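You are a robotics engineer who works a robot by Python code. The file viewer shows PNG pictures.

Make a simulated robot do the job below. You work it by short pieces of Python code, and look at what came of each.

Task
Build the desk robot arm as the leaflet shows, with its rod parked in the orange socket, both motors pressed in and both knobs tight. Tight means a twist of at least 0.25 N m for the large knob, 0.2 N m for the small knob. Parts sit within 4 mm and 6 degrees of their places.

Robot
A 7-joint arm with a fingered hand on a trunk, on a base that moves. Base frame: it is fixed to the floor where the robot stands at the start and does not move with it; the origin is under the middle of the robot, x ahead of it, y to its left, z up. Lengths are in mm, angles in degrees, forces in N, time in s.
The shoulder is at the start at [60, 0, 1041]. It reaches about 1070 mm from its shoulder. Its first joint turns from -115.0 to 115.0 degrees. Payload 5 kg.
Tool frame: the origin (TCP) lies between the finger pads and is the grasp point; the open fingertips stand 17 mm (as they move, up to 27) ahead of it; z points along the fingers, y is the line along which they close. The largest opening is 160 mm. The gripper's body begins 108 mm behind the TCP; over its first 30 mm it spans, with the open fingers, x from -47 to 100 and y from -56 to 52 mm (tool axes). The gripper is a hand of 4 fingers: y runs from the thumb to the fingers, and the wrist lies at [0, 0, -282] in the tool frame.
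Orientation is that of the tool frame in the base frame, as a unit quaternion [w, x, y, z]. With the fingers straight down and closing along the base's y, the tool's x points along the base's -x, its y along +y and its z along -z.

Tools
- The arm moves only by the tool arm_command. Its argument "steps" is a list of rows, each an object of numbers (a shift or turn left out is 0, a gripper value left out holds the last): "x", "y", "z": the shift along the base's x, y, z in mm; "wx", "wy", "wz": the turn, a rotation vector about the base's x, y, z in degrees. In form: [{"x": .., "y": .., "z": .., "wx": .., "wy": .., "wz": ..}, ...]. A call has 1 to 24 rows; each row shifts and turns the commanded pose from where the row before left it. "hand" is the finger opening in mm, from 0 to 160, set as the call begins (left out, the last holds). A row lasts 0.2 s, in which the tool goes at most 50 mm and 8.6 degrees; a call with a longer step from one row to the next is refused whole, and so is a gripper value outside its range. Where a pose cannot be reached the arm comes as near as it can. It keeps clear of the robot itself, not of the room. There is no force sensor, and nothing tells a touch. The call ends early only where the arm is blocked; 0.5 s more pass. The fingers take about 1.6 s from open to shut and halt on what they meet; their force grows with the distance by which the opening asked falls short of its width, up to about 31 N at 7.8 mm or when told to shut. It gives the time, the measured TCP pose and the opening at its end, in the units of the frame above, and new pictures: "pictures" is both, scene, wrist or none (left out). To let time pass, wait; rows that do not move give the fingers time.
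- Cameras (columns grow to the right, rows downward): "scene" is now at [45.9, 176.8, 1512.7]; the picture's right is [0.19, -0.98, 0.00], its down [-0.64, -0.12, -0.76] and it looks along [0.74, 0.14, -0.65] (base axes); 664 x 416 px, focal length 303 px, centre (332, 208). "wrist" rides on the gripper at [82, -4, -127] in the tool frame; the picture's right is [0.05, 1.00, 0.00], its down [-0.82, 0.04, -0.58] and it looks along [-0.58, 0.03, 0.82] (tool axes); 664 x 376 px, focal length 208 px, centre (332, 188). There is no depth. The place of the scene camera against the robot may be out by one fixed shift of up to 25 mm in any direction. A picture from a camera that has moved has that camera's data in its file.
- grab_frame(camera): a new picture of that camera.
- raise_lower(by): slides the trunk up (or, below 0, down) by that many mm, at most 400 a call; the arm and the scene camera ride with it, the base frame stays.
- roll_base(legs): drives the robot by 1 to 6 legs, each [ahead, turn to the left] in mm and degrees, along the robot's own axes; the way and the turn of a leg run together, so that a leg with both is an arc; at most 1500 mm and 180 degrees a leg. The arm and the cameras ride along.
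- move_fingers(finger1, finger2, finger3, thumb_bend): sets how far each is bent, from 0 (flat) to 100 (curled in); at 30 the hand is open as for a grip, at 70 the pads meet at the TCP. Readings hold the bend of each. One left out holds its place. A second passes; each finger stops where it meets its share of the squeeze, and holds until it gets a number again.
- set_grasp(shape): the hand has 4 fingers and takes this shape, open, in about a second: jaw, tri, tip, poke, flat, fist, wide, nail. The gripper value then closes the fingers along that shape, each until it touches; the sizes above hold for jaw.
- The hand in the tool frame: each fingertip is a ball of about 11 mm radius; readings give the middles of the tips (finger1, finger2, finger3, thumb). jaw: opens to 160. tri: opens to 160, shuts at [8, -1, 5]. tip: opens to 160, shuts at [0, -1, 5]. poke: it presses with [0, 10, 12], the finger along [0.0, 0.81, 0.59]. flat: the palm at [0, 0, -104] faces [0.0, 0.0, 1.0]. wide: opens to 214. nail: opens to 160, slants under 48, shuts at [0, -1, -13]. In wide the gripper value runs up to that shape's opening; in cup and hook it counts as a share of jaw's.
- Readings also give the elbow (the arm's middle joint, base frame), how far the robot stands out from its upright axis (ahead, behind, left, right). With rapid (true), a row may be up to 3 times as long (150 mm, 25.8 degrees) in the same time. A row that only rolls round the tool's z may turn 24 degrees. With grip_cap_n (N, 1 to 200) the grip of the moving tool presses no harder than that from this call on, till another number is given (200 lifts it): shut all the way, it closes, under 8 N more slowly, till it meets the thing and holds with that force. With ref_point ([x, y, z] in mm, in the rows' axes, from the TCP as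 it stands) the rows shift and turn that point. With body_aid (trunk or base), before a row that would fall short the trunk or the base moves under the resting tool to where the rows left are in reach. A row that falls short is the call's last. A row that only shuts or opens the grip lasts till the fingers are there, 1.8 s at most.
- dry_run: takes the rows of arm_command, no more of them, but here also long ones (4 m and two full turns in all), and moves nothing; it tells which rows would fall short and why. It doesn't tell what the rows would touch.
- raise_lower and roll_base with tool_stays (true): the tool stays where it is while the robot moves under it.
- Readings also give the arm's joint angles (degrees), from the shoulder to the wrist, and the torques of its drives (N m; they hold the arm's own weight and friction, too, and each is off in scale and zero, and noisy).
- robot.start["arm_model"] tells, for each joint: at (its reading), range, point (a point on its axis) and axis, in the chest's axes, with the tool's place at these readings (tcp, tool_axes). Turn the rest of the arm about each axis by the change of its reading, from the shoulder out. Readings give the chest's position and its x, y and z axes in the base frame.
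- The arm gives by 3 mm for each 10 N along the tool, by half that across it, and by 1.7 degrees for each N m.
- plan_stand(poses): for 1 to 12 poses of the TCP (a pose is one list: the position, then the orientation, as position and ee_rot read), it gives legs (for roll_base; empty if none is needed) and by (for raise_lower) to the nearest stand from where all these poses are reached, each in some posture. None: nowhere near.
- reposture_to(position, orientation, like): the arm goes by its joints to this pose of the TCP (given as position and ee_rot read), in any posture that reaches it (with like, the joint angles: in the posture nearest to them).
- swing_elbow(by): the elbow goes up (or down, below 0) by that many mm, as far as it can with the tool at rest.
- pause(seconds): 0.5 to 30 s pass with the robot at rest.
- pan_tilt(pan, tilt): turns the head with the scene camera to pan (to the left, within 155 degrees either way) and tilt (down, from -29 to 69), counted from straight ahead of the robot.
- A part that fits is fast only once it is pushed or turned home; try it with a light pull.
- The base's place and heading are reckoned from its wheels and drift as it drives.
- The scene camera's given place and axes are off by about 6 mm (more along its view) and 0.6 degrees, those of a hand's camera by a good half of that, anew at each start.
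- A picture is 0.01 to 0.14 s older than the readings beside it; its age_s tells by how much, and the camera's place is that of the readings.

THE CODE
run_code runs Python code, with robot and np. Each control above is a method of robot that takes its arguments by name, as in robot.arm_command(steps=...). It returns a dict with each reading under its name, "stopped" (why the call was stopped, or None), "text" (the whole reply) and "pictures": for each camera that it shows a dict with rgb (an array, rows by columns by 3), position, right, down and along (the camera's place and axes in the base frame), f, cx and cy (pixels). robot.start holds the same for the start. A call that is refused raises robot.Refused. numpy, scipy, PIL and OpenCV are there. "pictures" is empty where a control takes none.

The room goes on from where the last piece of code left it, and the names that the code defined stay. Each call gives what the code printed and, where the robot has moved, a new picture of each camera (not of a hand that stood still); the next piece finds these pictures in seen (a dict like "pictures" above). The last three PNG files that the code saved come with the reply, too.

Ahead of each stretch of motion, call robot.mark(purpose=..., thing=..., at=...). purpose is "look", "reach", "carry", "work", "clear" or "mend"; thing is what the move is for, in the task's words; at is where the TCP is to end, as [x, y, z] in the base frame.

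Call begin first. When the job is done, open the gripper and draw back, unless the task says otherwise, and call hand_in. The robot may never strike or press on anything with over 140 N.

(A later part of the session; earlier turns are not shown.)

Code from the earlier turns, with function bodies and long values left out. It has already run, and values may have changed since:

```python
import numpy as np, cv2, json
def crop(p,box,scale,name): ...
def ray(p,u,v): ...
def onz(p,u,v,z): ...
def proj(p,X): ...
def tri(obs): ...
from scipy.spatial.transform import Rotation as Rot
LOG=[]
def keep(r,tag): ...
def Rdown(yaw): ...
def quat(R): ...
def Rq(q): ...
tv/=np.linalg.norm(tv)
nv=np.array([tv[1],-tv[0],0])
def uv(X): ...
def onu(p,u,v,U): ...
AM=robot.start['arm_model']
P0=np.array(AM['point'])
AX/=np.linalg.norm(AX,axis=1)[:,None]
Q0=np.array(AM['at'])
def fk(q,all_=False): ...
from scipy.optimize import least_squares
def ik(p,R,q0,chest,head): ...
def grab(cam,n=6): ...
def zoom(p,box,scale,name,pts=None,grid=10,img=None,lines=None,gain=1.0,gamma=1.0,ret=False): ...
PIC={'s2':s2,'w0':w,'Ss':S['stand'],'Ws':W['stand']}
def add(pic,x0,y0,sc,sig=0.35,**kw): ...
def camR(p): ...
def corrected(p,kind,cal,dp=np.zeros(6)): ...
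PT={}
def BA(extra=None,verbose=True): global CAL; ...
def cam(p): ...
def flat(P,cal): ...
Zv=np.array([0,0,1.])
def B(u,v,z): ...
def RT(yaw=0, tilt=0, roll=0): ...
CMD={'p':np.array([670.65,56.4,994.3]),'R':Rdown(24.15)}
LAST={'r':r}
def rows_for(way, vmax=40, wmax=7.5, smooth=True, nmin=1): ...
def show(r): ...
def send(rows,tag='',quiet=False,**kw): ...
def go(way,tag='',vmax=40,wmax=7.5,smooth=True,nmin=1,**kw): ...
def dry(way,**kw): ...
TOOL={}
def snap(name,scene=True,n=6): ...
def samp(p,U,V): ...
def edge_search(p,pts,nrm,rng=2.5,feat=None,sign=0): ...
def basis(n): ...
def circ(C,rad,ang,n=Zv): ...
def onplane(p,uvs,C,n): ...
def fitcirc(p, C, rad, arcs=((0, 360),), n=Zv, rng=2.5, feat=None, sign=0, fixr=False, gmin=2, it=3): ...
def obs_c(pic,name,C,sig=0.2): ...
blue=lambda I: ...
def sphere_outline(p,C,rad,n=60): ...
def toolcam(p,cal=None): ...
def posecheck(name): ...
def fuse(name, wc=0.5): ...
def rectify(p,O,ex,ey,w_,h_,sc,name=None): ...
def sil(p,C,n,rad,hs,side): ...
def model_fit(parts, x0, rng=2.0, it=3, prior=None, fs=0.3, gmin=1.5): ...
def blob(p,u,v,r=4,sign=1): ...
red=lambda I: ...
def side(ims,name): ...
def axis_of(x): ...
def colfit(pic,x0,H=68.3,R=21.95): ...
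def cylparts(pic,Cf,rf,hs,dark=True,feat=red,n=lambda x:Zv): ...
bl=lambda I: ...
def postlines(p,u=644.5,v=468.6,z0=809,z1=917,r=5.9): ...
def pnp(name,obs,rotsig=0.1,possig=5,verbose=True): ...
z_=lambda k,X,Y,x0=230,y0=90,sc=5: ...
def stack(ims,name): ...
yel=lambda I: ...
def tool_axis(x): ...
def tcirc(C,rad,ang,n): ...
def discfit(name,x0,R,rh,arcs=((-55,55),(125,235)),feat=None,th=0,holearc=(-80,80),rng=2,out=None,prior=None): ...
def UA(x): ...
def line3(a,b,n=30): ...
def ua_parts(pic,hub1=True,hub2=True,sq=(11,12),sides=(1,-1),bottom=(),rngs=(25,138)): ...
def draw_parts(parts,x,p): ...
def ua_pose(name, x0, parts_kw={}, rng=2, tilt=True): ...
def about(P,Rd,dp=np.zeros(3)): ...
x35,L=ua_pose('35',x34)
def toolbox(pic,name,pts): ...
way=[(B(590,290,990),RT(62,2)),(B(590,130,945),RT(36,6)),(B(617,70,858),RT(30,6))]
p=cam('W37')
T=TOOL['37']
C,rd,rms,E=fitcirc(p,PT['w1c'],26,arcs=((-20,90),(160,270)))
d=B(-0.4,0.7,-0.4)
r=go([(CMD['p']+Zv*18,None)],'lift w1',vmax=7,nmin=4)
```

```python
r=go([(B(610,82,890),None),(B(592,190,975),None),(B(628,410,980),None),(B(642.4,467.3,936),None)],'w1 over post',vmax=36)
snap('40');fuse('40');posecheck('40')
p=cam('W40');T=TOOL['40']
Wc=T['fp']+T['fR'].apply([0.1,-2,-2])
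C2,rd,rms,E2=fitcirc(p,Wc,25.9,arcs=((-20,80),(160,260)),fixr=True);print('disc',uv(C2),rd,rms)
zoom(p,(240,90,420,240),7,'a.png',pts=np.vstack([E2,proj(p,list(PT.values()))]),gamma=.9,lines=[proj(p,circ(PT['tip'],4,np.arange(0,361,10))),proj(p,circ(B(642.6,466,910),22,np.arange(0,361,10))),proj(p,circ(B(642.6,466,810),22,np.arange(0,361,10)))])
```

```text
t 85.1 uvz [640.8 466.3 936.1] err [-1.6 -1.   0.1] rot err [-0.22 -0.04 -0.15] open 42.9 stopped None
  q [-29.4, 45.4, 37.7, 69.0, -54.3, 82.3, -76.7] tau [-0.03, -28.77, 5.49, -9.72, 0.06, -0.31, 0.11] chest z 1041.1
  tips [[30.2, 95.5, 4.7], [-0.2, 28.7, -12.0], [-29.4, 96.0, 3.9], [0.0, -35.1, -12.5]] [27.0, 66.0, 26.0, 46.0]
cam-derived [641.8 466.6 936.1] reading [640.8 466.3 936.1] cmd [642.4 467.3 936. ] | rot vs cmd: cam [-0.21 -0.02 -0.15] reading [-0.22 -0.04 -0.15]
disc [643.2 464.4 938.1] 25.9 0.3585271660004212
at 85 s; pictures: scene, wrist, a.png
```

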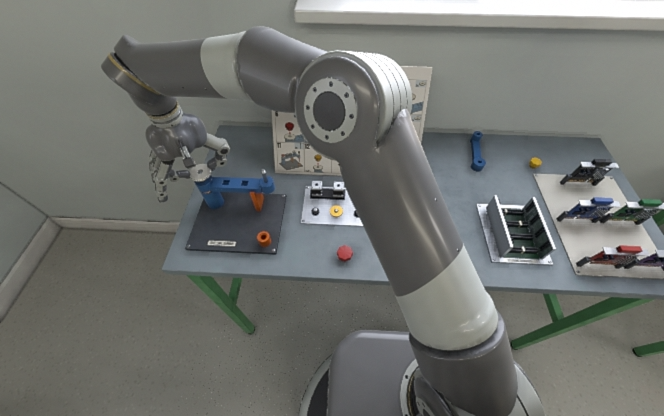

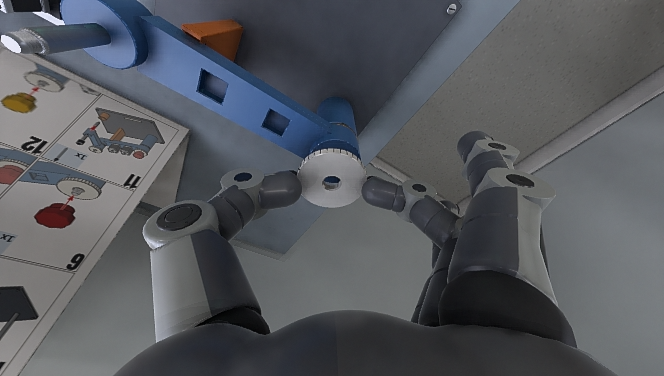

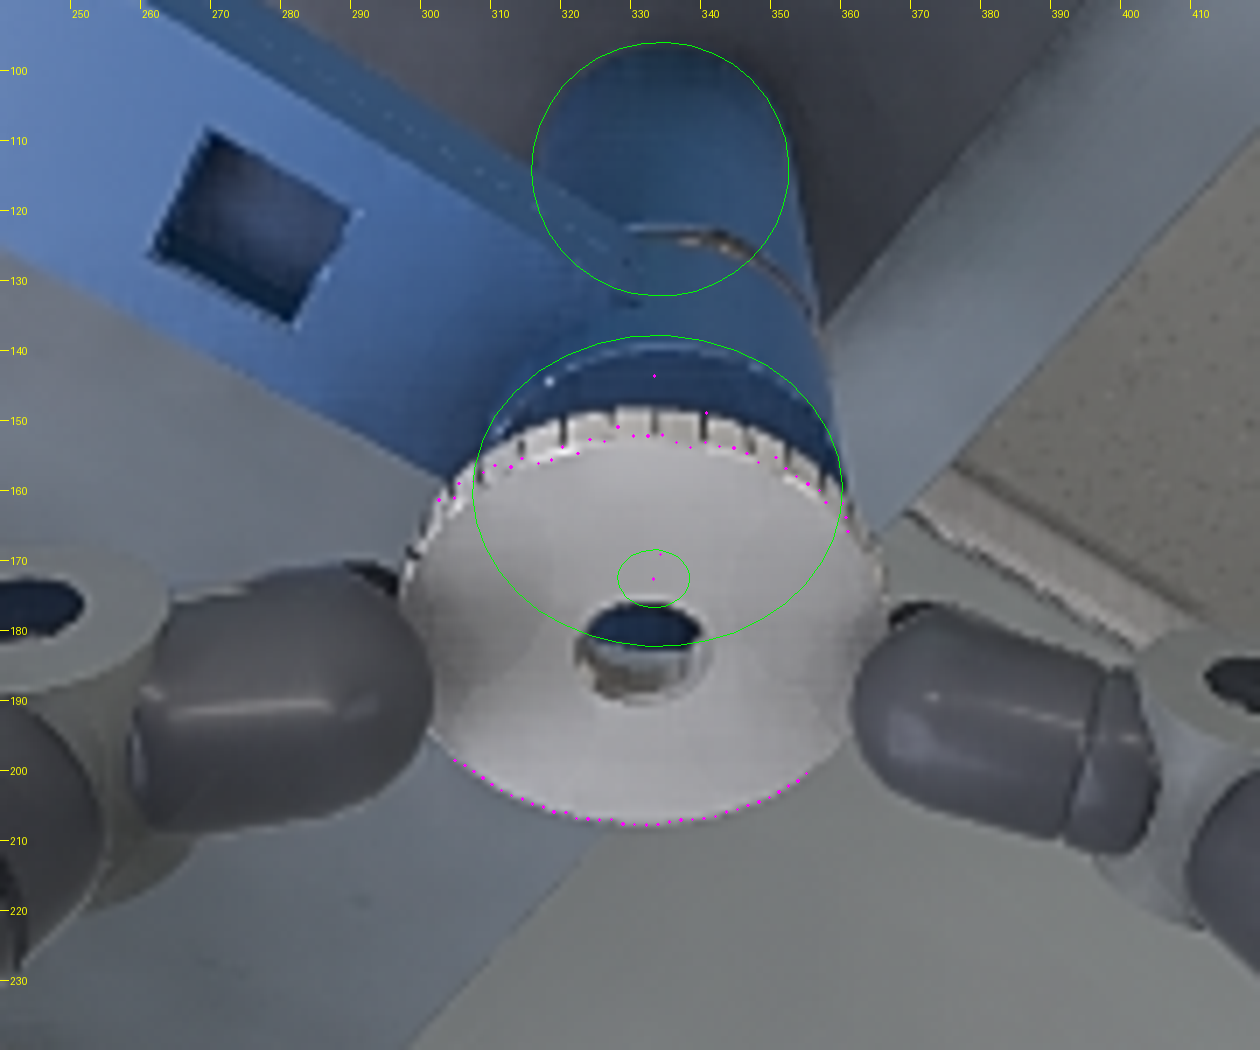

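```python
r=go([(B(642.3,469.0,932),None),(B(642.3,469.0,914.3),None)],'w1 down',vmax=6)
snap('41',scene=False);fuse('41');posecheck('41')
zoom(cam('W41'),(260,125,410,225),8,'a.png',gamma=.9)
```

```text
t 86.4 uvz [641.6 468.1 914.2] err [-0.7 -0.9 -0.1] rot err [-0.12  0.01 -0.09] open 43.0 stopped None
  q [-29.6, 46.7, 37.5, 70.1, -54.2, 79.5, -74.8] tau [0.44, -29.94, 5.23, -9.79, -0.09, -0.47, 0.14] chest z 1041.0
  tips [[30.2, 95.5, 4.7], [0.0, 28.2, -11.8], [-30.7, 94.2, 4.0], [0.0, -35.1, -12.5]] [27.0, 66.0, 27.0, 46.0]
cam-derived [641.9 468.6 914.2] reading [641.6 468.1 914.2] cmd [642.3 469.  914.3] | rot vs cmd: cam [-0.05 -0.   -0.15] reading [-0.12  0.01 -0.09]
at 86 s; pictures: scene, wrist, a.png
```

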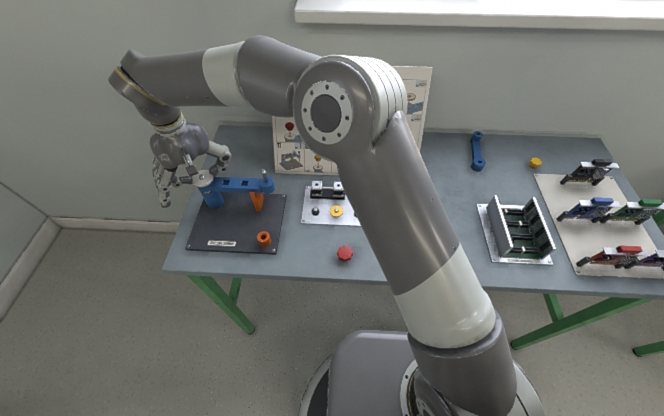

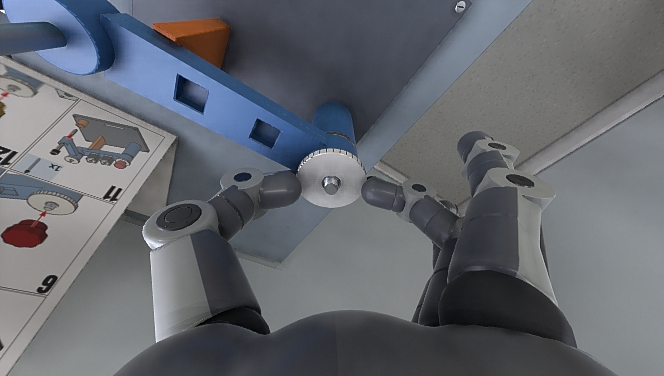

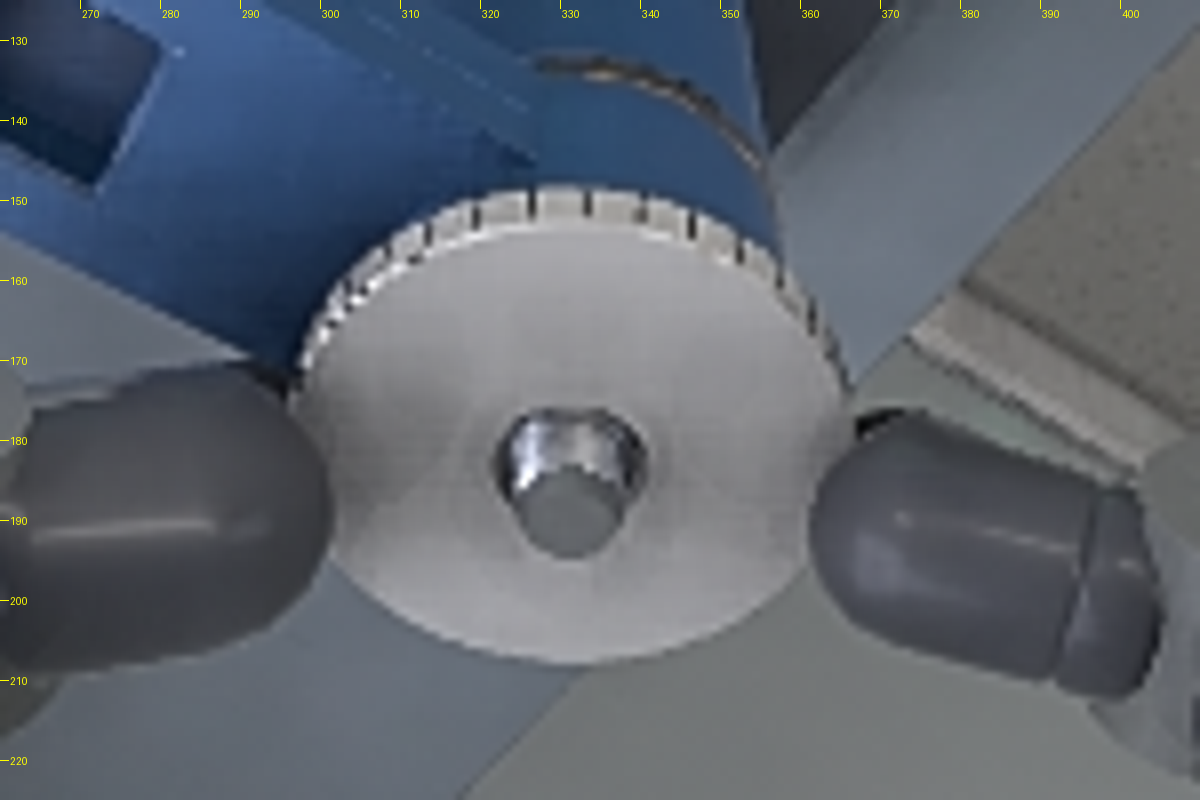

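```python
robot.mark(purpose='clear',thing='large white disc',at=list(B(625,455,965)))
r=send([dict(x=0)]*2,'release w1',hand=52,grip_cap_n=200,quiet=True)
r=go([(B(642.3,469,940),None),(B(620,455,975),RT(34,3))],'clear w1',vmax=35)
snap('42');fuse('42')
def knob_outline(x,z,n=8,a0=0,a1=360):
    t=np.radians(np.arange(a0,a1,2.));rr=x[3]+x[4]*np.cos(n*(t-np.radians(x[5])))
    return B(x[0],x[1],z)+np.outer(rr*np.cos(t),nv)+np.outer(rr*np.sin(t),tv)
rf=lambda I:I[...,0]-I[...,2]
best=None
for ph in (0,11,22,33):
    parts=[(cam(pic),lambda x:knob_outline(x,x[2]),{}) for pic in ('W36','W39','W10','W13','W26')]
    x,rms,E=model_fit(parts,[498.5,103.8,822.5,20,1,ph],rng=2.5,it=4)
    if best is None or rms<best[1]: best=(x,rms)
print(np.round(best[0],2),best[1]);KR=best[0]
ims=[]
for pic in ('W36','W11','W27'):
    p=cam(pic);c=proj(p,B(*KR[:3]))[0]
    ims.append(zoom(p,(c[0]-55,c[1]-45,c[0]+55,c[1]+45),4,'',ret=True,gamma=.8,lines=[proj(p,knob_outline(KR,z)) for z in (KR[2],KR[2]-12)]+[proj(p,circ(B(KR[0],KR[1],800.5),11,np.arange(0,361,10)))]))
side(ims,'a.png')
p=cam('W42');zoom(p,(290,100,420,200),8,'b.png',lines=[proj(p,circ(B(642.7,466,916),26,np.arange(0,361,10)))],pts=proj(p,PT['tip']))
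```

```text
t 88.9 uvz [617.5 455.5 976. ] err [-2.5  0.5  1. ] rot err [0.39 0.06 0.02] open 51.3 stopped None
  q [-28.3, 42.3, 40.2, 68.8, -54.2, 89.2, -84.0] tau [-0.19, -27.35, 5.28, -10.08, -0.01, -0.16, 0.02] chest z 1040.6
  tips [[29.2, 125.4, -15.3], [0.3, 36.1, -9.0], [-30.1, 122.4, -13.4], [-0.6, -38.2, -11.9]] [1.0, 60.0, 3.0, 44.0]
[499.53 103.47 821.85  18.49   0.91  45.05] 0.38400062573959676
at 89 s; pictures: scene, wrist, a.png, b.png
```

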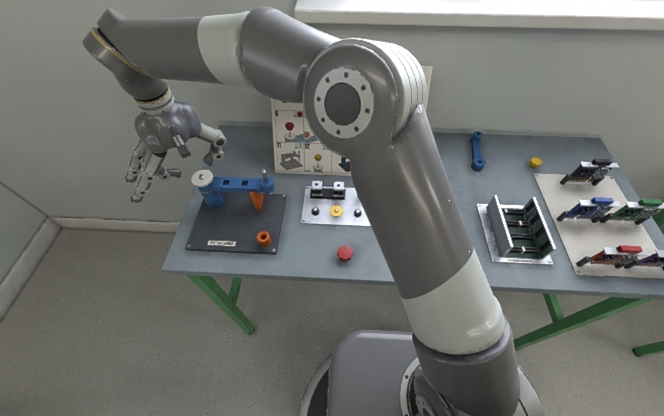

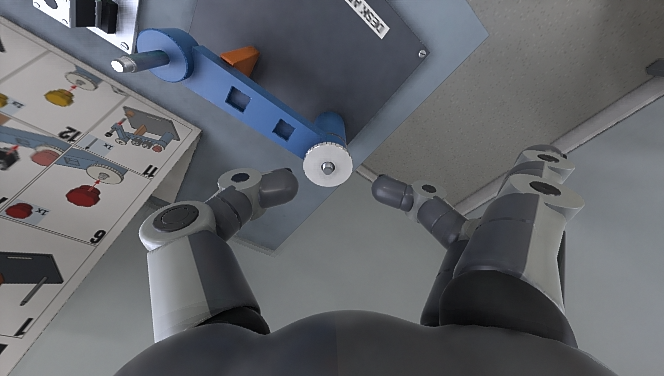

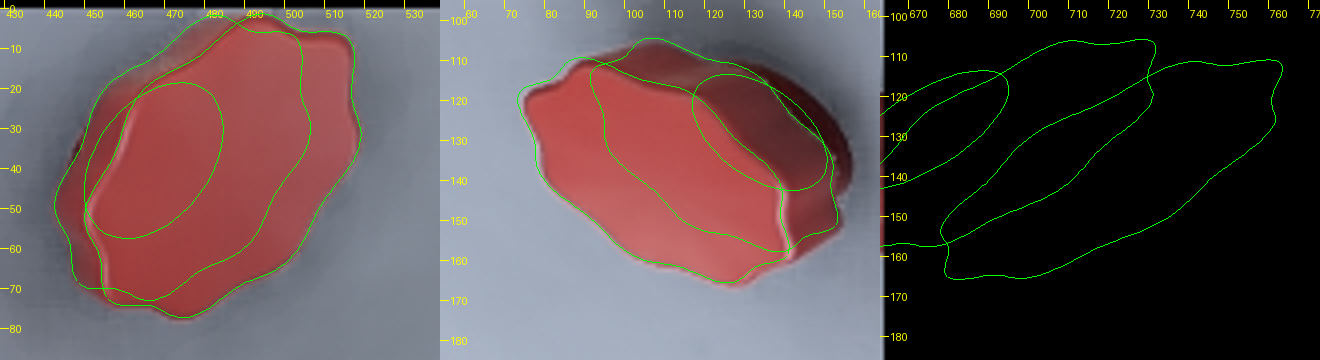

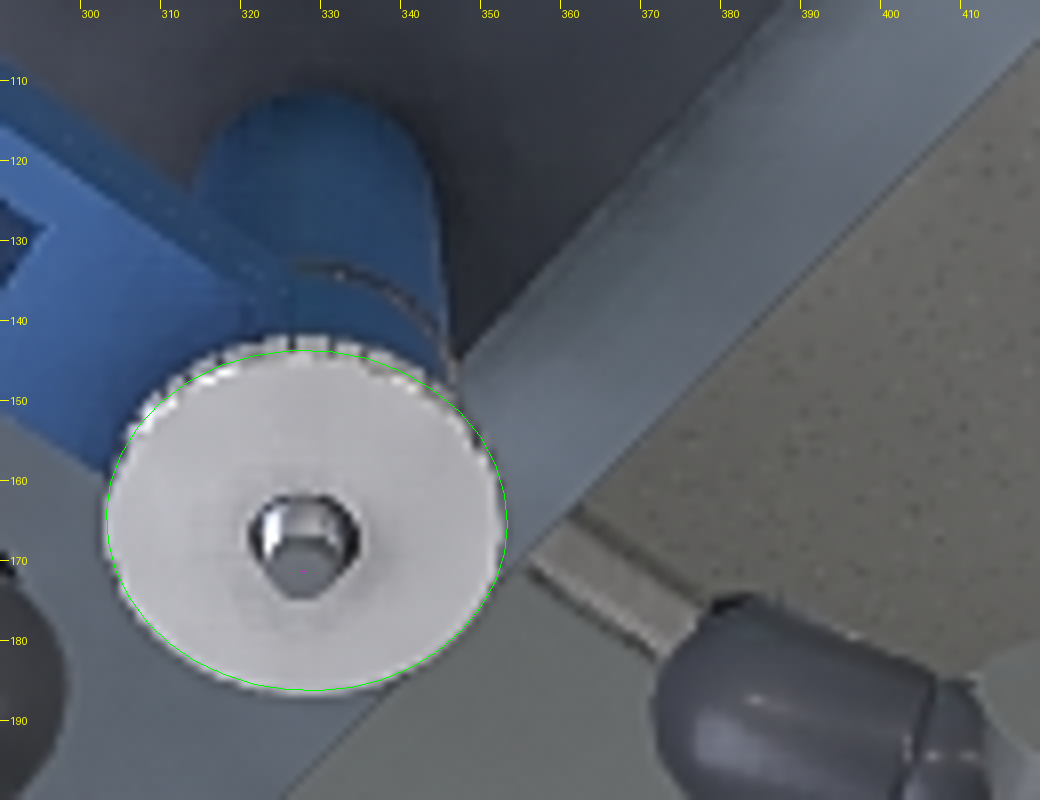

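```python
robot.mark(purpose='reach',thing='large red knob',at=list(B(499.5,103.5,821.5)))
r=robot.set_grasp(shape='tip');keep(r,'tip')
way=[(B(560,330,990),RT(46,0)),(B(510,160,940),RT(62,0)),(B(499.5,103.5,865),RT(67.5,0))]
dry(way)
r=go(way,'over red',hand=52)
snap('43');fuse('43');posecheck('43')
p=cam('W43')
x,rms,E=model_fit([(p,lambda x:knob_outline([x[0],x[1],0,x[2],x[3],x[4]],KR[2]),{})],[KR[0],KR[1],KR[3],KR[4],KR[5]],rng=2);print(np.round(x,2),rms)
parts=[(cam(pic),lambda x:knob_outline(x,x[2]),{}) for pic in ('W36','W39','W10','W26','W43')]
x2,rms,E2=model_fit(parts,KR,rng=1.5);print(np.round(x2,2),rms)
zoom(p,(260,100,410,220),8,'a.png',pts=np.vstack(E),gamma=.8)
```

```text
12 every row is in reach
fingertips at the last pose, as now bent (base frame): [[290.0, 267.0, 878.0], [323.0, 298.0, 858.0], [285.0, 326.0, 880.0], [501.0, 304.0, 860.0]]
t 92.6 uvz [497.3 102.6 865.8] err [-2.2 -0.9  0.8] rot err [0.32 0.33 0.16] open 52.7 stopped None
  q [18.4, 5.6, 47.8, 136.5, -18.0, 46.3, -136.1] tau [-0.89, -10.53, 0.19, -7.86, 0.07, 0.13, 0.17] chest z 1040.6
  tips [[30.7, 124.3, -15.4], [0.0, 35.6, 6.2], [-29.7, 122.5, -13.4], [0.5, -38.5, 3.9]] [2.0, 57.0, 2.0, 57.0]
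cam-derived [498.6 103.1 865.1] reading [497.3 102.6 865.8] cmd [499.5 103.5 865. ] | rot vs cmd: cam [0.32 0.33 0.16] reading [0.32 0.33 0.16]
[499.12 104.27  18.56   0.94  45.24] 0.1876976460883184
[499.56 103.43 822.01  18.46   0.91  45.07] 0.3859788675956608
at 93 s; pictures: scene, wrist, a.png
```

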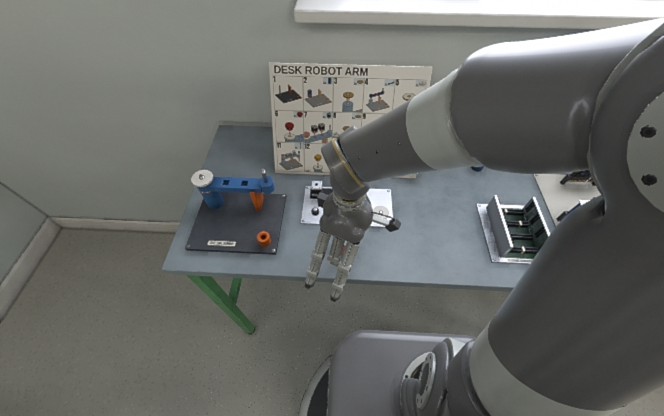

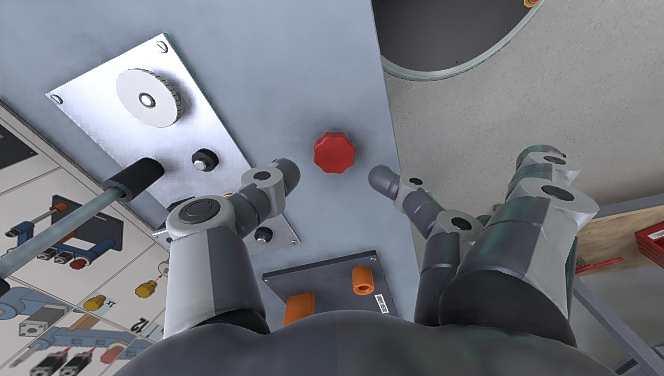

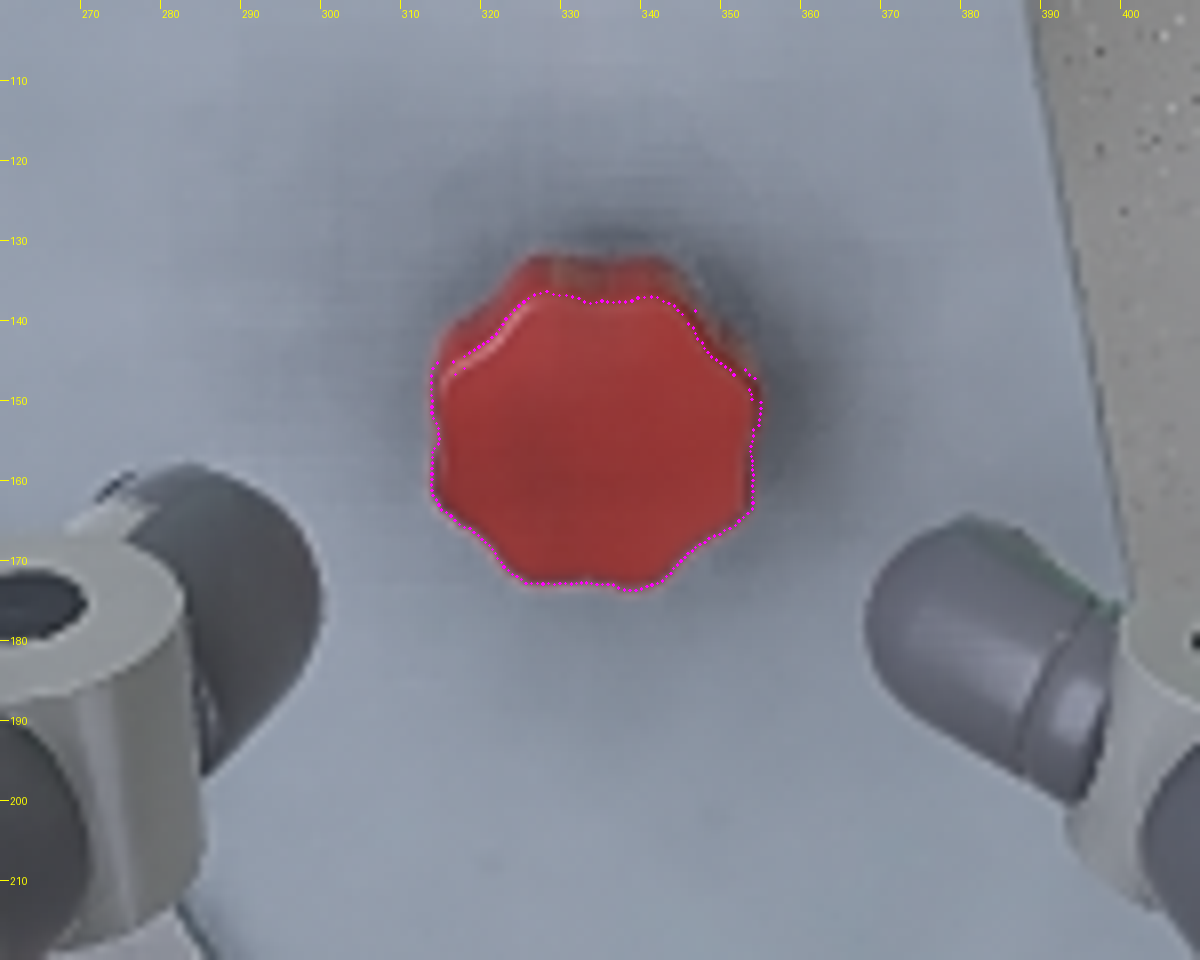

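```python
r=go([(B(498.8,105.1,840),None),(B(498.8,105.1,821.3),None)],'at red',vmax=15)
snap('44',scene=False);fuse('44')
def knob_tool(name,x0,g=None,arcs=((-60,60),(120,240)),rng=2,fixz=False):
    g=KR if g is None else g;q=toolcam(PIC['W'+name])
    def out(x,a,b):
        n=tool_axis(x);e1=np.array([1.,0,0]);e1=e1-n*(e1@n);e1/=np.linalg.norm(e1);e2=np.cross(n,e1)
        t=np.radians(np.arange(a,b,2.));rr=g[3]+g[4]*np.cos(8*(t-np.radians(x[5])))
        return np.array(x[:3])+np.outer(rr*np.cos(t),e1)+np.outer(rr*np.sin(t),e2)
    parts=[(q,lambda x,a=a,b=b:out(x,a,b),{}) for a,b in arcs]
    x,rms,E=model_fit(parts,x0,rng=rng,prior=(lambda y:[(y[2]-x0[2])*5]) if fixz else None)
    print(name,'knob top (tool)',np.round(x[:3],2),'tilt',np.round(np.degrees(x[3:5]),1),'phase',round(x[5],1),'rms',round(rms,2))
    return x,zoom(q,(280,135,390,215),6,'',lines=[proj(q,out(x,0,362))],ret=True,gamma=.8)
k44,a=knob_tool('44',[0,-1.2,-0.5,0,0,22.5],arcs=((0,360),))
r=send([dict(x=0)]*5,'grip red',hand=0,grip_cap_n=200)
robot.mark(purpose='carry',thing='large red knob',at=list(B(642.7,466,945)))
r=go([(CMD['p']+Zv*35,None)],'lift red',vmax=14)
snap('45',scene=False);fuse('45')
k45,b=knob_tool('45',k44)
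side([a,b],'a.png')
```

```text
t 93.7 uvz [497.  105.4 821. ] err [-1.8  0.3 -0.3] rot err [ 0.24  0.25 -0.  ] open 52.6 stopped None
  q [15.1, 14.0, 46.3, 138.1, -28.0, 38.8, -122.2] tau [0.42, -12.19, 1.91, -6.17, 0.17, -0.07, 0.06] chest z 1041.3
  tips [[29.6, 125.5, -14.6], [0.0, 35.6, 6.2], [-29.9, 122.0, -12.1], [0.5, -38.5, 3.9]] [2.0, 57.0, 3.0, 57.0]
44 knob top (tool) [ 0.86 -2.34 -0.23] tilt [0.1 0.6] phase 22.1 rms 0.25
t 96.1 uvz [497.2 105.2 821.3] err [-1.6  0.1  0. ] rot err [ 0.24  0.09 -0.  ] open 34.4 stopped None
  q [15.2, 13.9, 46.3, 138.1, -28.0, 38.7, -122.2] tau [-0.24, -12.38, 1.63, -6.82, 0.08, -0.08, 0.05] chest z 1041.3
  tips [[29.9, 96.6, 3.7], [-0.1, 26.7, 6.2], [-30.5, 98.3, 2.3], [0.5, -29.8, 4.5]] [26.0, 62.0, 24.0, 62.0]
t 97.4 uvz [498.2 105.4 856.5] err [-0.6  0.3  0.2] rot err [ 0.24  0.09 -0.  ] open 34.5 stopped None
  q [19.8, 7.9, 50.3, 136.8, -21.0, 44.7, -131.9] tau [-0.45, -9.64, 0.48, -7.79, -0.06, 0.11, 0.18] chest z 1041.3
  tips [[30.4, 94.7, 4.2], [-0.1, 26.7, 6.2], [-29.8, 98.6, 4.1], [0.5, -29.8, 4.5]] [27.0, 62.0, 24.0, 61.0]
45 knob top (tool) [1.31 0.46 0.37] tilt [-1.3  0.9] phase 20.0 rms 0.17
at 97 s; pictures: scene, wrist, a.png
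```

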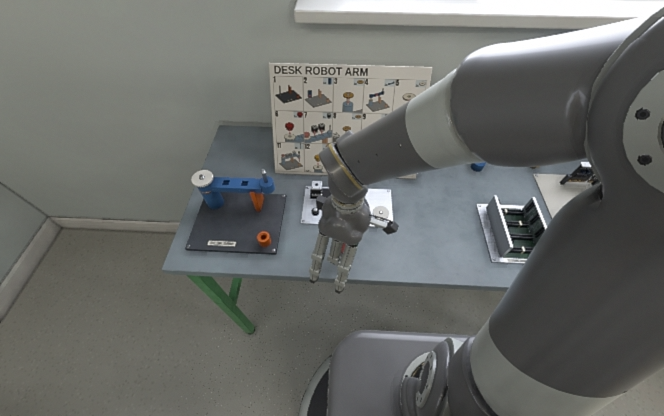

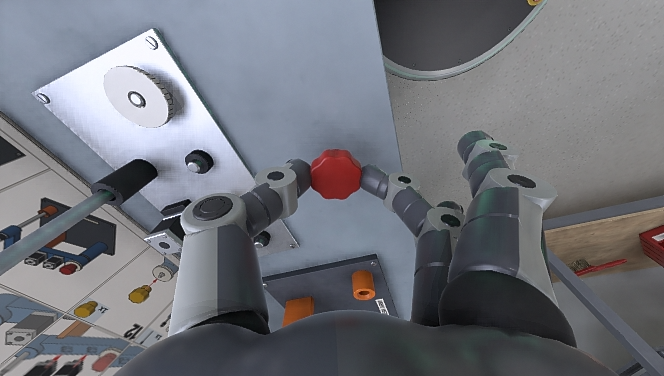

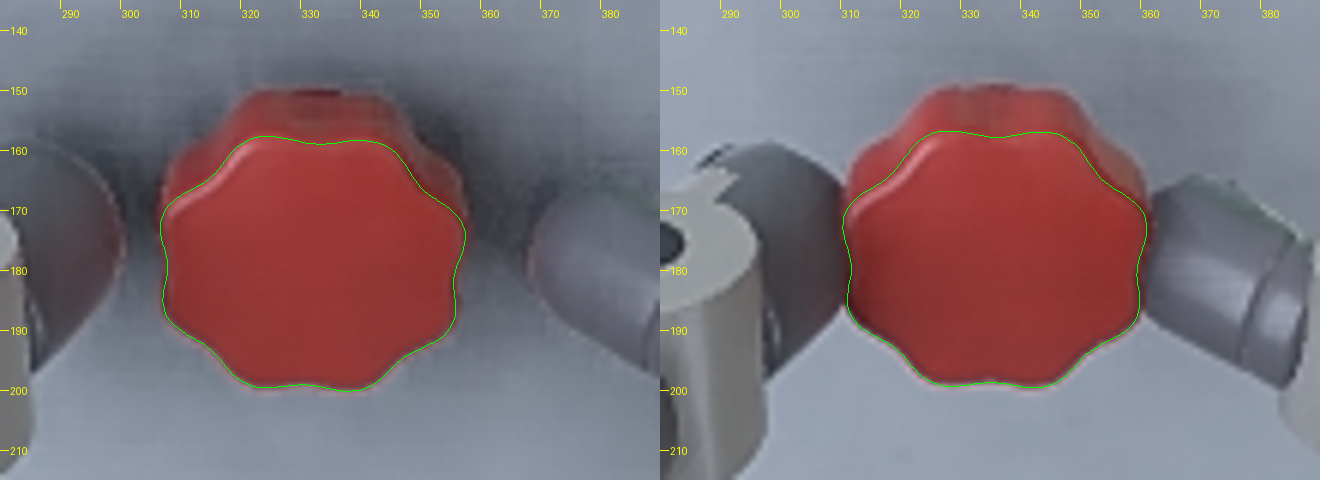

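```python
Rk=RT(108,0);off=Rk.apply([1.2,0.7,0]);tgt=B(642.8,466.1,954)-off+B(0.5,0,0)
way=[(B(505,150,930),RT(72,0)),(B(565,340,992),RT(92,0)),(tgt+B(-6,-12,26),RT(106,0)),(tgt,Rk)]
dry(way)
r=go(way,'red over post')
snap('46');fuse('46');posecheck('46')
k46,b=knob_tool('46',k45)
p=cam('W46');T=TOOL['46']
C,rd,rms,E=fitcirc(p,B(642.7,466,916),26,arcs=((205,370),),fixr=True,feat=red);print('disc',uv(C),rd,rms,'tool',T['fR'].inv().apply(C-T['fp']))
print('knob top',uv(T['fp']+T['fR'].apply(k46[:3])),'bottom',uv(T['fp']+T['fR'].apply(k46[:3]+22*tool_axis(k46))))
zoom(p,(270,100,400,215),9,'a.png',pts=np.vstack([E,proj(p,list(PT.values()))]),gamma=.9)
```

```text
13 every row is in reach
fingertips at the last pose, as now bent (base frame): [[342.0, 605.0, 950.0], [372.0, 673.0, 948.0], [299.0, 648.0, 950.0], [413.0, 711.0, 950.0]]
t 100.5 uvz [642.7 467.7 954.4] err [-0.9  0.2  0.4] rot err [ 0.09  0.21 -0.35] open 33.4 stopped None
  q [-29.1, 51.4, 44.0, 57.9, -63.0, 98.0, -162.4] tau [-0.43, -30.82, 6.29, -8.87, 0.14, -0.02, 0.12] chest z 1041.3
  tips [[30.3, 91.6, 4.9], [-0.1, 26.7, 6.2], [-30.2, 92.6, 5.3], [0.0, -28.2, 3.3]] [29.0, 62.0, 29.0, 62.0]
cam-derived [643.1 467.6 954.5] reading [642.7 467.7 954.4] cmd [643.6 467.5 954. ] | rot vs cmd: cam [ 0.07  0.21 -0.32] reading [ 0.09  0.21 -0.35]
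46 knob top (tool) [ 3.96  1.63 -4.09] tilt [ 4.4 -4.1] phase 21.5 rms 0.29
disc [642.6 465.2 916. ] 26 0.4144429584844478 tool [ 2.28315919  1.22948176 38.51350081]
knob top [642.8 463.3 958.6] bottom [644.8 462.3 936.7]
at 101 s; pictures: scene, wrist, a.png
```

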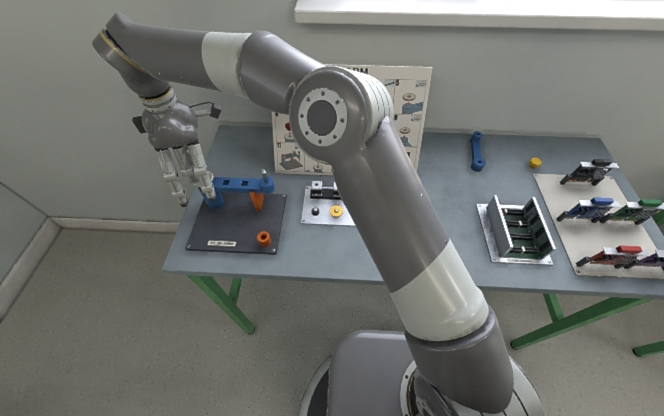

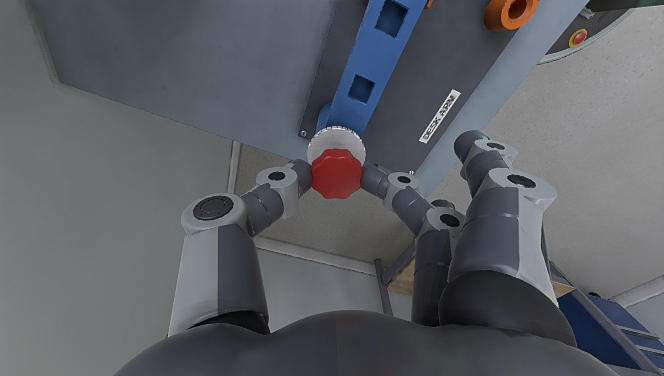

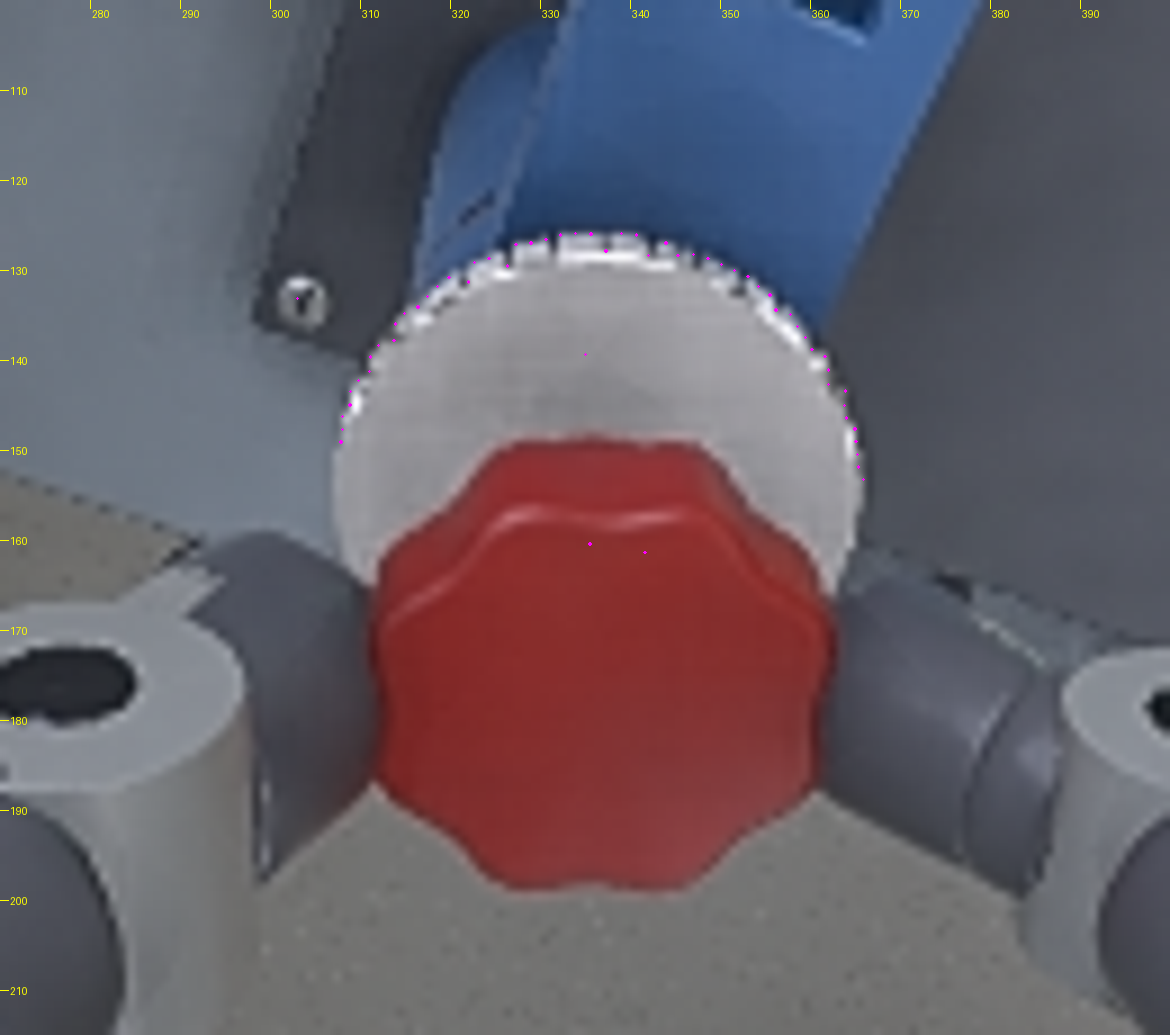

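```python
tau0=np.array(LAST['r']['joint torques'])
r=go([(B(643.6,467.7,943),None)],'red on thread',vmax=4)
snap('47',scene=False);fuse('47');posecheck('47')
stack([zoom(cam('W'+k),(270,120,400,210),6,'',gamma=.9,ret=True) for k in ('46','47')],'a.png')
```

```text
t 101.8 uvz [643.  469.  944.3] err [-0.6  1.3  1.3] rot err [ 0.2   0.16 -0.25] open 33.5 stopped None
  q [-28.9, 51.9, 44.0, 58.8, -62.7, 96.4, -161.4] tau [1.85, -28.87, 4.24, -8.37, -0.4, 0.4, 0.07] chest z 1041.4
  tips [[29.9, 95.1, 4.1], [-0.4, 25.9, 5.5], [-29.2, 95.1, 4.7], [-0.4, -27.9, 3.6]] [27.0, 62.0, 26.0, 62.0]
cam-derived [643.2 468.6 943.5] reading [643.  469.  944.3] cmd [643.6 467.7 943. ] | rot vs cmd: cam [ 0.17  0.19 -0.21] reading [ 0.2   0.16 -0.25]
at 102 s; pictures: scene, wrist, a.png
```

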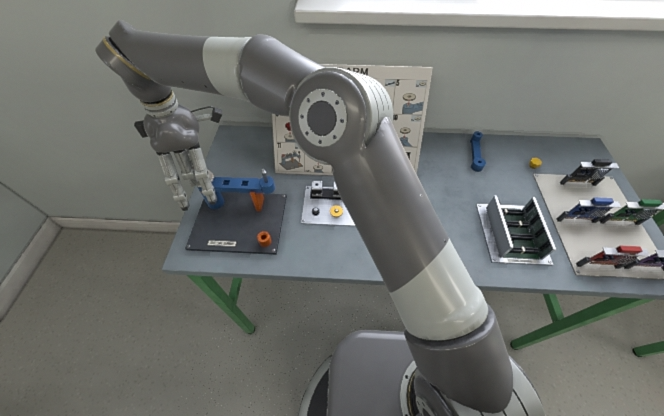

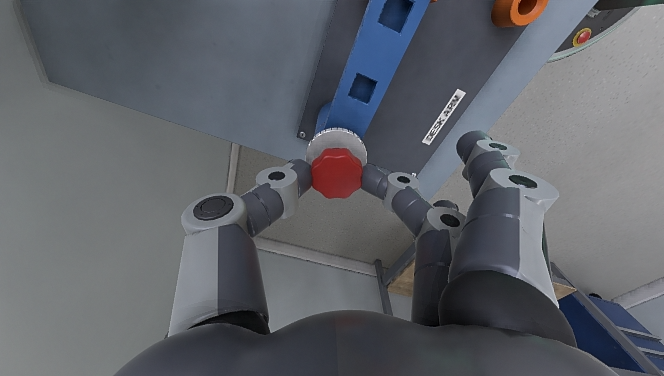

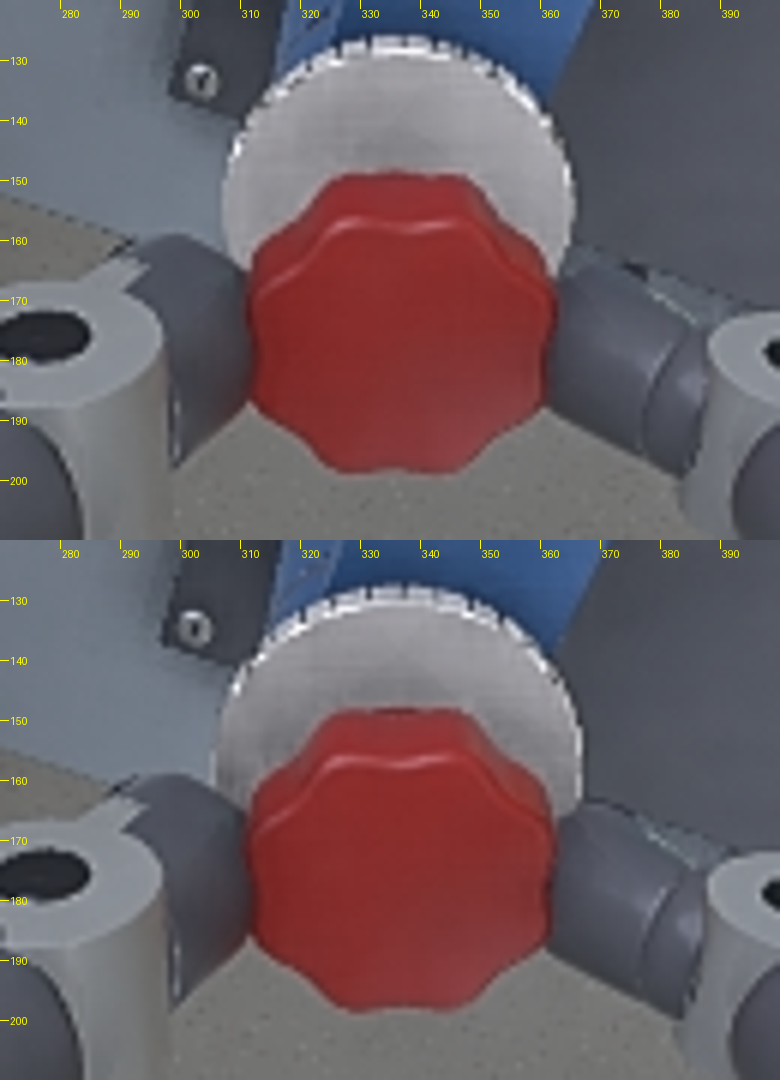

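```python
def chain(q):
    R=np.eye(3);t=np.zeros(3);pts=[];axs=[];Rs=[]
    for i in range(7):
        pts.append(R@P0[i]+t);axs.append(R@AX[i])
        Ri=Rot.from_rotvec(AX[i]*np.radians(q[i]-Q0[i])).as_matrix()
        t=R@(P0[i]-Ri@P0[i])+t;R=R@Ri;Rs.append(R)
    return np.array(pts)/1000,np.array(axs),Rs,(R@np.array(AM['tcp'])+t)/1000
def greg(q):
    pts,axs,Rs,tcp=chain(q);A=np.zeros((7,28))
    for k in range(7):
        for j in range(k+1):
            A[j,4*k]=axs[j]@np.cross(pts[k]-pts[j],Zv)*9.81
            for c in range(3): A[j,4*k+1+c]=axs[j]@np.cross(Rs[k][:,c],Zv)*9.81
    return A
contact={'at y1','ease','grip y1','nails touch','nail grip y1','touch table','grip upper arm','upper arm on post','upper arm down','seat','red on thread','nails down','at upper arm'}
free=[d for d in LOG if d['tag'] not in contact and 'joint torques' in d]
def fitgrav(free):
    A=np.array([greg(d['joint angles']) for d in free]);Y=np.array([d['joint torques'] for d in free]);sg=np.array([.45,.45,.4,.3,.1,.1,.05])
    def f(x): return np.r_[(((A@x[:28])*(1+x[28:35])+x[35:42]-Y)/sg).ravel(),x[:28]*0.3,x[28:35]/0.04]
    rr=least_squares(f,np.zeros(42),loss='soft_l1');res=rr.fun[:Y.size].reshape(Y.shape)*sg
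    print(len(free),'resid sd',np.round(res.std(0),2),'zero',np.round(rr.x[35:],2));return rr.x,res.std(0)
GX,GS=fitgrav(free)
def wrench(d,verbose=True,tau=None):
    q=d['joint angles'];dt=(np.array(d['joint torques']) if tau is None else tau)-((greg(q)@GX[:28])*(1+GX[28:35])+GX[35:42])
    pts,axs,Rs,tcp=chain(q);J=np.c_[np.cross(axs,tcp-pts),axs]
    Wt=1/np.maximum(GS,0.04);reg=np.diag([.02,.02,.02,4,4,1])
    w_=np.linalg.lstsq(np.r_[-J*Wt[:,None],reg],np.r_[dt*Wt,np.zeros(6)],rcond=None)[0]
    Rc=np.array(d['chest axes']).T;F=Rc@w_[:3];M=Rc@w_[3:]
    if verbose: print(d['tag'],'F(u,v,z)',uv(F),'M',np.round([M@nv,M@tv,M[2]],2),'dtau',np.round(dt,2))
    return F,M
for d in LOG:
    if d['tag'] in contact or d['tag'] in ('red over post','w1 down','col down'): wrench(d)
```

```text
49 resid sd [0.4  0.43 0.26 0.3  0.08 0.11 0.04] zero [-0.05 -2.44 -0.63  0.41  0.05  0.1   0.08]
col down F(u,v,z) [ 0.  -1.4 -0.1] M [-0.09  0.    0.04] dtau [-0.22 -0.18  0.86 -0.26  0.15 -0.31  0.06]
at y1 F(u,v,z) [0.7 0.5 8.9] M [-0.04  0.24 -0.01] dtau [ 0.62  3.8  -0.63  3.12 -0.1  -0.03  0.  ]
ease F(u,v,z) [1.2 0.  4.2] M [-0.18  0.11  0.01] dtau [ 0.09  1.76 -0.02  1.84  0.22  0.02  0.01]
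grip y1 F(u,v,z) [-0.9 -0.8  4.8] M [ 0.08 -0.08 -0.04] dtau [-0.26  2.27 -0.3   0.75 -0.04 -0.17 -0.04]
nails down F(u,v,z) [-0.1  0.3  0.2] M [-0.16 -0.03  0.  ] dtau [ 0.6  -0.    0.12  0.22  0.04 -0.07  0.02]
nails touch F(u,v,z) [ 1.  -1.2  5.9] M [0.13 0.02 0.06] dtau [-1.51  3.76 -0.57  1.86  0.44  0.09  0.04]
nail grip y1 F(u,v,z) [0.1 0.5 2.3] M [-0.01  0.04 -0.01] dtau [ 0.27  1.53 -0.46  0.96  0.01  0.13 -0.01]
at upper arm F(u,v,z) [ 0.7  0.1 -0.4] M [0.15 0.2  0.07] dtau [ 0.05 -0.65 -0.12  0.32 -0.06 -0.03  0.08]
touch table F(u,v,z) [0.7 0.1 0.6] M [-0.03  0.25 -0.01] dtau [ 0.48 -0.18  0.04  0.6   0.   -0.12 -0.01]
grip upper arm F(u,v,z) [ 0.8 -0.3  0.6] M [ 0.11  0.16 -0.01] dtau [-0.76 -0.2  -0.23  0.68 -0.01 -0.01 -0.01]
upper arm on post F(u,v,z) [-1.   2.  -1.2] M [-0.09  0.15  0.08] dtau [ 1.68 -1.13 -0.83 -0.25 -0.53 -0.02  0.08]
upper arm down F(u,v,z) [-0.   2.9 -0.3] M [-0.14  0.06 -0.02] dtau [ 1.84 -0.2  -0.74  0.55 -0.33  0.3  -0.02]
seat F(u,v,z) [-2.4  1.4  2.6] M [ 0.16  0.03 -0.04] dtau [ 1.16  1.23 -2.24  0.11 -0.85 -0.16 -0.04]
w1 down F(u,v,z) [-0.3  0.4  0.1] M [-0.17  0.06  0.03] dtau [ 0.49 -0.53 -0.31  0.18 -0.06 -0.16  0.05]
red over post F(u,v,z) [ 0.6 -0.2  0.1] M [0.   0.17 0.04] dtau [-0.38 -0.36  0.19  0.4   0.04 -0.04  0.04]
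red on thread F(u,v,z) [-0.8  3.4  2.3] M [-0.03 -0.08 -0.01] dtau [ 1.9   1.65 -1.97  0.85 -0.5   0.38 -0.01]
at 102 s; pictures: none, as the robot has not moved
```

```python
robot.mark(purpose='work',thing='large red knob',at=list(B(643,467,938)))
def turn(deg,piv_tool,dz=0,step=8.4,dxy=np.zeros(3),tag='turn',**kw):
    # clockwise from above is positive; about the vertical through a point of the tool
    n=int(np.ceil(abs(deg)/step));p=CMD['p'].copy();R=CMD['R'];piv=p+R.apply([piv_tool[0],piv_tool[1],0]);rows=[]
    for i in range(n):
        Rd=Rot.from_euler('z',-deg/n,degrees=True);sh=(dxy if i==0 else 0)+Zv*dz/n
        pn=piv+Rd.apply(p-piv)+sh;piv=piv+sh;d=pn-p;p=pn
        rows.append(dict(x=float(d[0]),y=float(d[1]),z=float(d[2]),wz=-deg/n))
    r=send(rows,tag,**kw);wrench(r);return r
def knob_z(name):
    p=cam('W'+name);T=TOOL[name]
    return zoom(p,(270,120,400,210),5,'',gamma=.9,ret=True)
r=turn(90,(1.6,1.1),dz=-1.2,dxy=B(0,0.7,0),tag='red turn1')
snap('48',scene=False);fuse('48');posecheck('48')
side([knob_z('47'),knob_z('48')],'a.png')
```

```text
t 104.5 uvz [646.2 466.  943.7] err [1.3 0.  1.9] rot err [ 0.47  0.06 -0.4 ] open 33.2 stopped None
  q [-32.2, 49.4, 35.2, 59.1, -54.5, 93.6, -73.6] tau [-0.86, -28.09, 4.81, -6.75, 0.73, 1.13, 0.12] chest z 1040.8
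  tips [[29.9, 95.1, 4.1], [0.9, 25.9, 5.8], [-29.2, 95.1, 4.7], [0.0, -27.4, 3.3]] [27.0, 63.0, 26.0, 62.0]
Traceback (most recent call last):
  File "code75", line 14, in <module>
    r=turn(90,(1.6,1.1),dz=-1.2,dxy=B(0,0.7,0),tag='red turn1')
  File "code75", line 10, in turn
    r=send(rows,tag,**kw);wrench(r);return r
                          ~~~~~~^^^
  File "code74", line 30, in wrench
    if verbose: print(d['tag'],'F(u,v,z)',uv(F),'M',np.round([M@nv,M@tv,M[2]],2),'dtau',np.round(dt,2))
                      ~^^^^^^^
KeyError: 'tag'
at 104 s; pictures: scene, wrist
```

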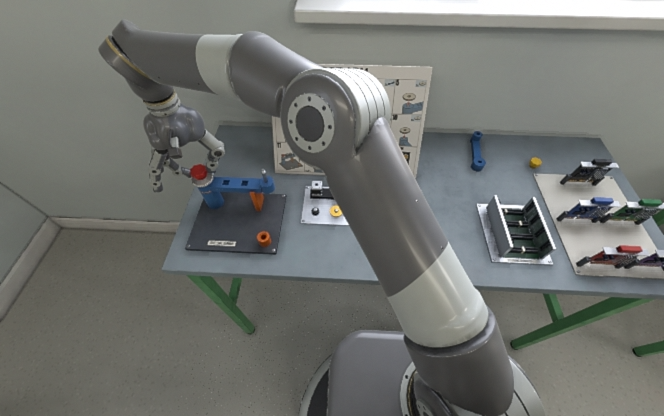

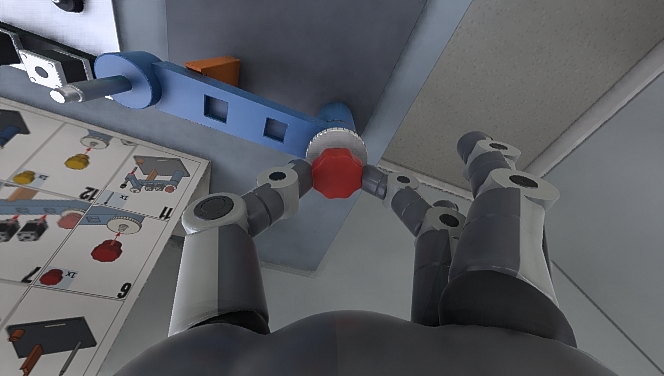

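```python
_send=send
def send(rows,tag='',quiet=False,**kw):
    r=_send(rows,tag,quiet,**kw);r['tag']=tag;return r
wrench(LOG[-1])
snap('48',scene=True);fuse('48',0);posecheck('48')
side([knob_z('47'),knob_z('48')],'a.png')
p=cam('W48');T=TOOL['48']
zoom(p,(40,40,420,220),3.5,'b.png',pts=proj(p,list(PT.values())),lines=[proj(p,circ(B(642.7,466,z),26,np.arange(0,361,10))) for z in (916,)],gamma=.9)
x48,L=ua_pose('48',x35,dict(a1=(0,8),sides=((40,135),)))
zoom(cam('S48'),(170,145,240,215),14,'c.png',gamma=.8)
```

```text
red turn1 F(u,v,z) [4.4 3.2 3.8] M [-0.04  0.08  0.04] dtau [-0.81  2.74 -0.14  3.32  0.63  1.24  0.04]
cam-derived [646.3 465.8 944.3] reading [646.2 466.  943.7] cmd [644.9 466.  941.8] | rot vs cmd: cam [ 0.44  0.05 -0.35] reading [ 0.47  0.06 -0.4 ]
48 hole top [642.3 465.8 913.4] ang,pitch,roll [89.66  1.01 -0.7 ] pin hub [641.3 305.7 910.6] rms 0.37 | hole in tool [ 4.   1.  30.9]
at 104 s; pictures: a.png, b.png, c.png
```

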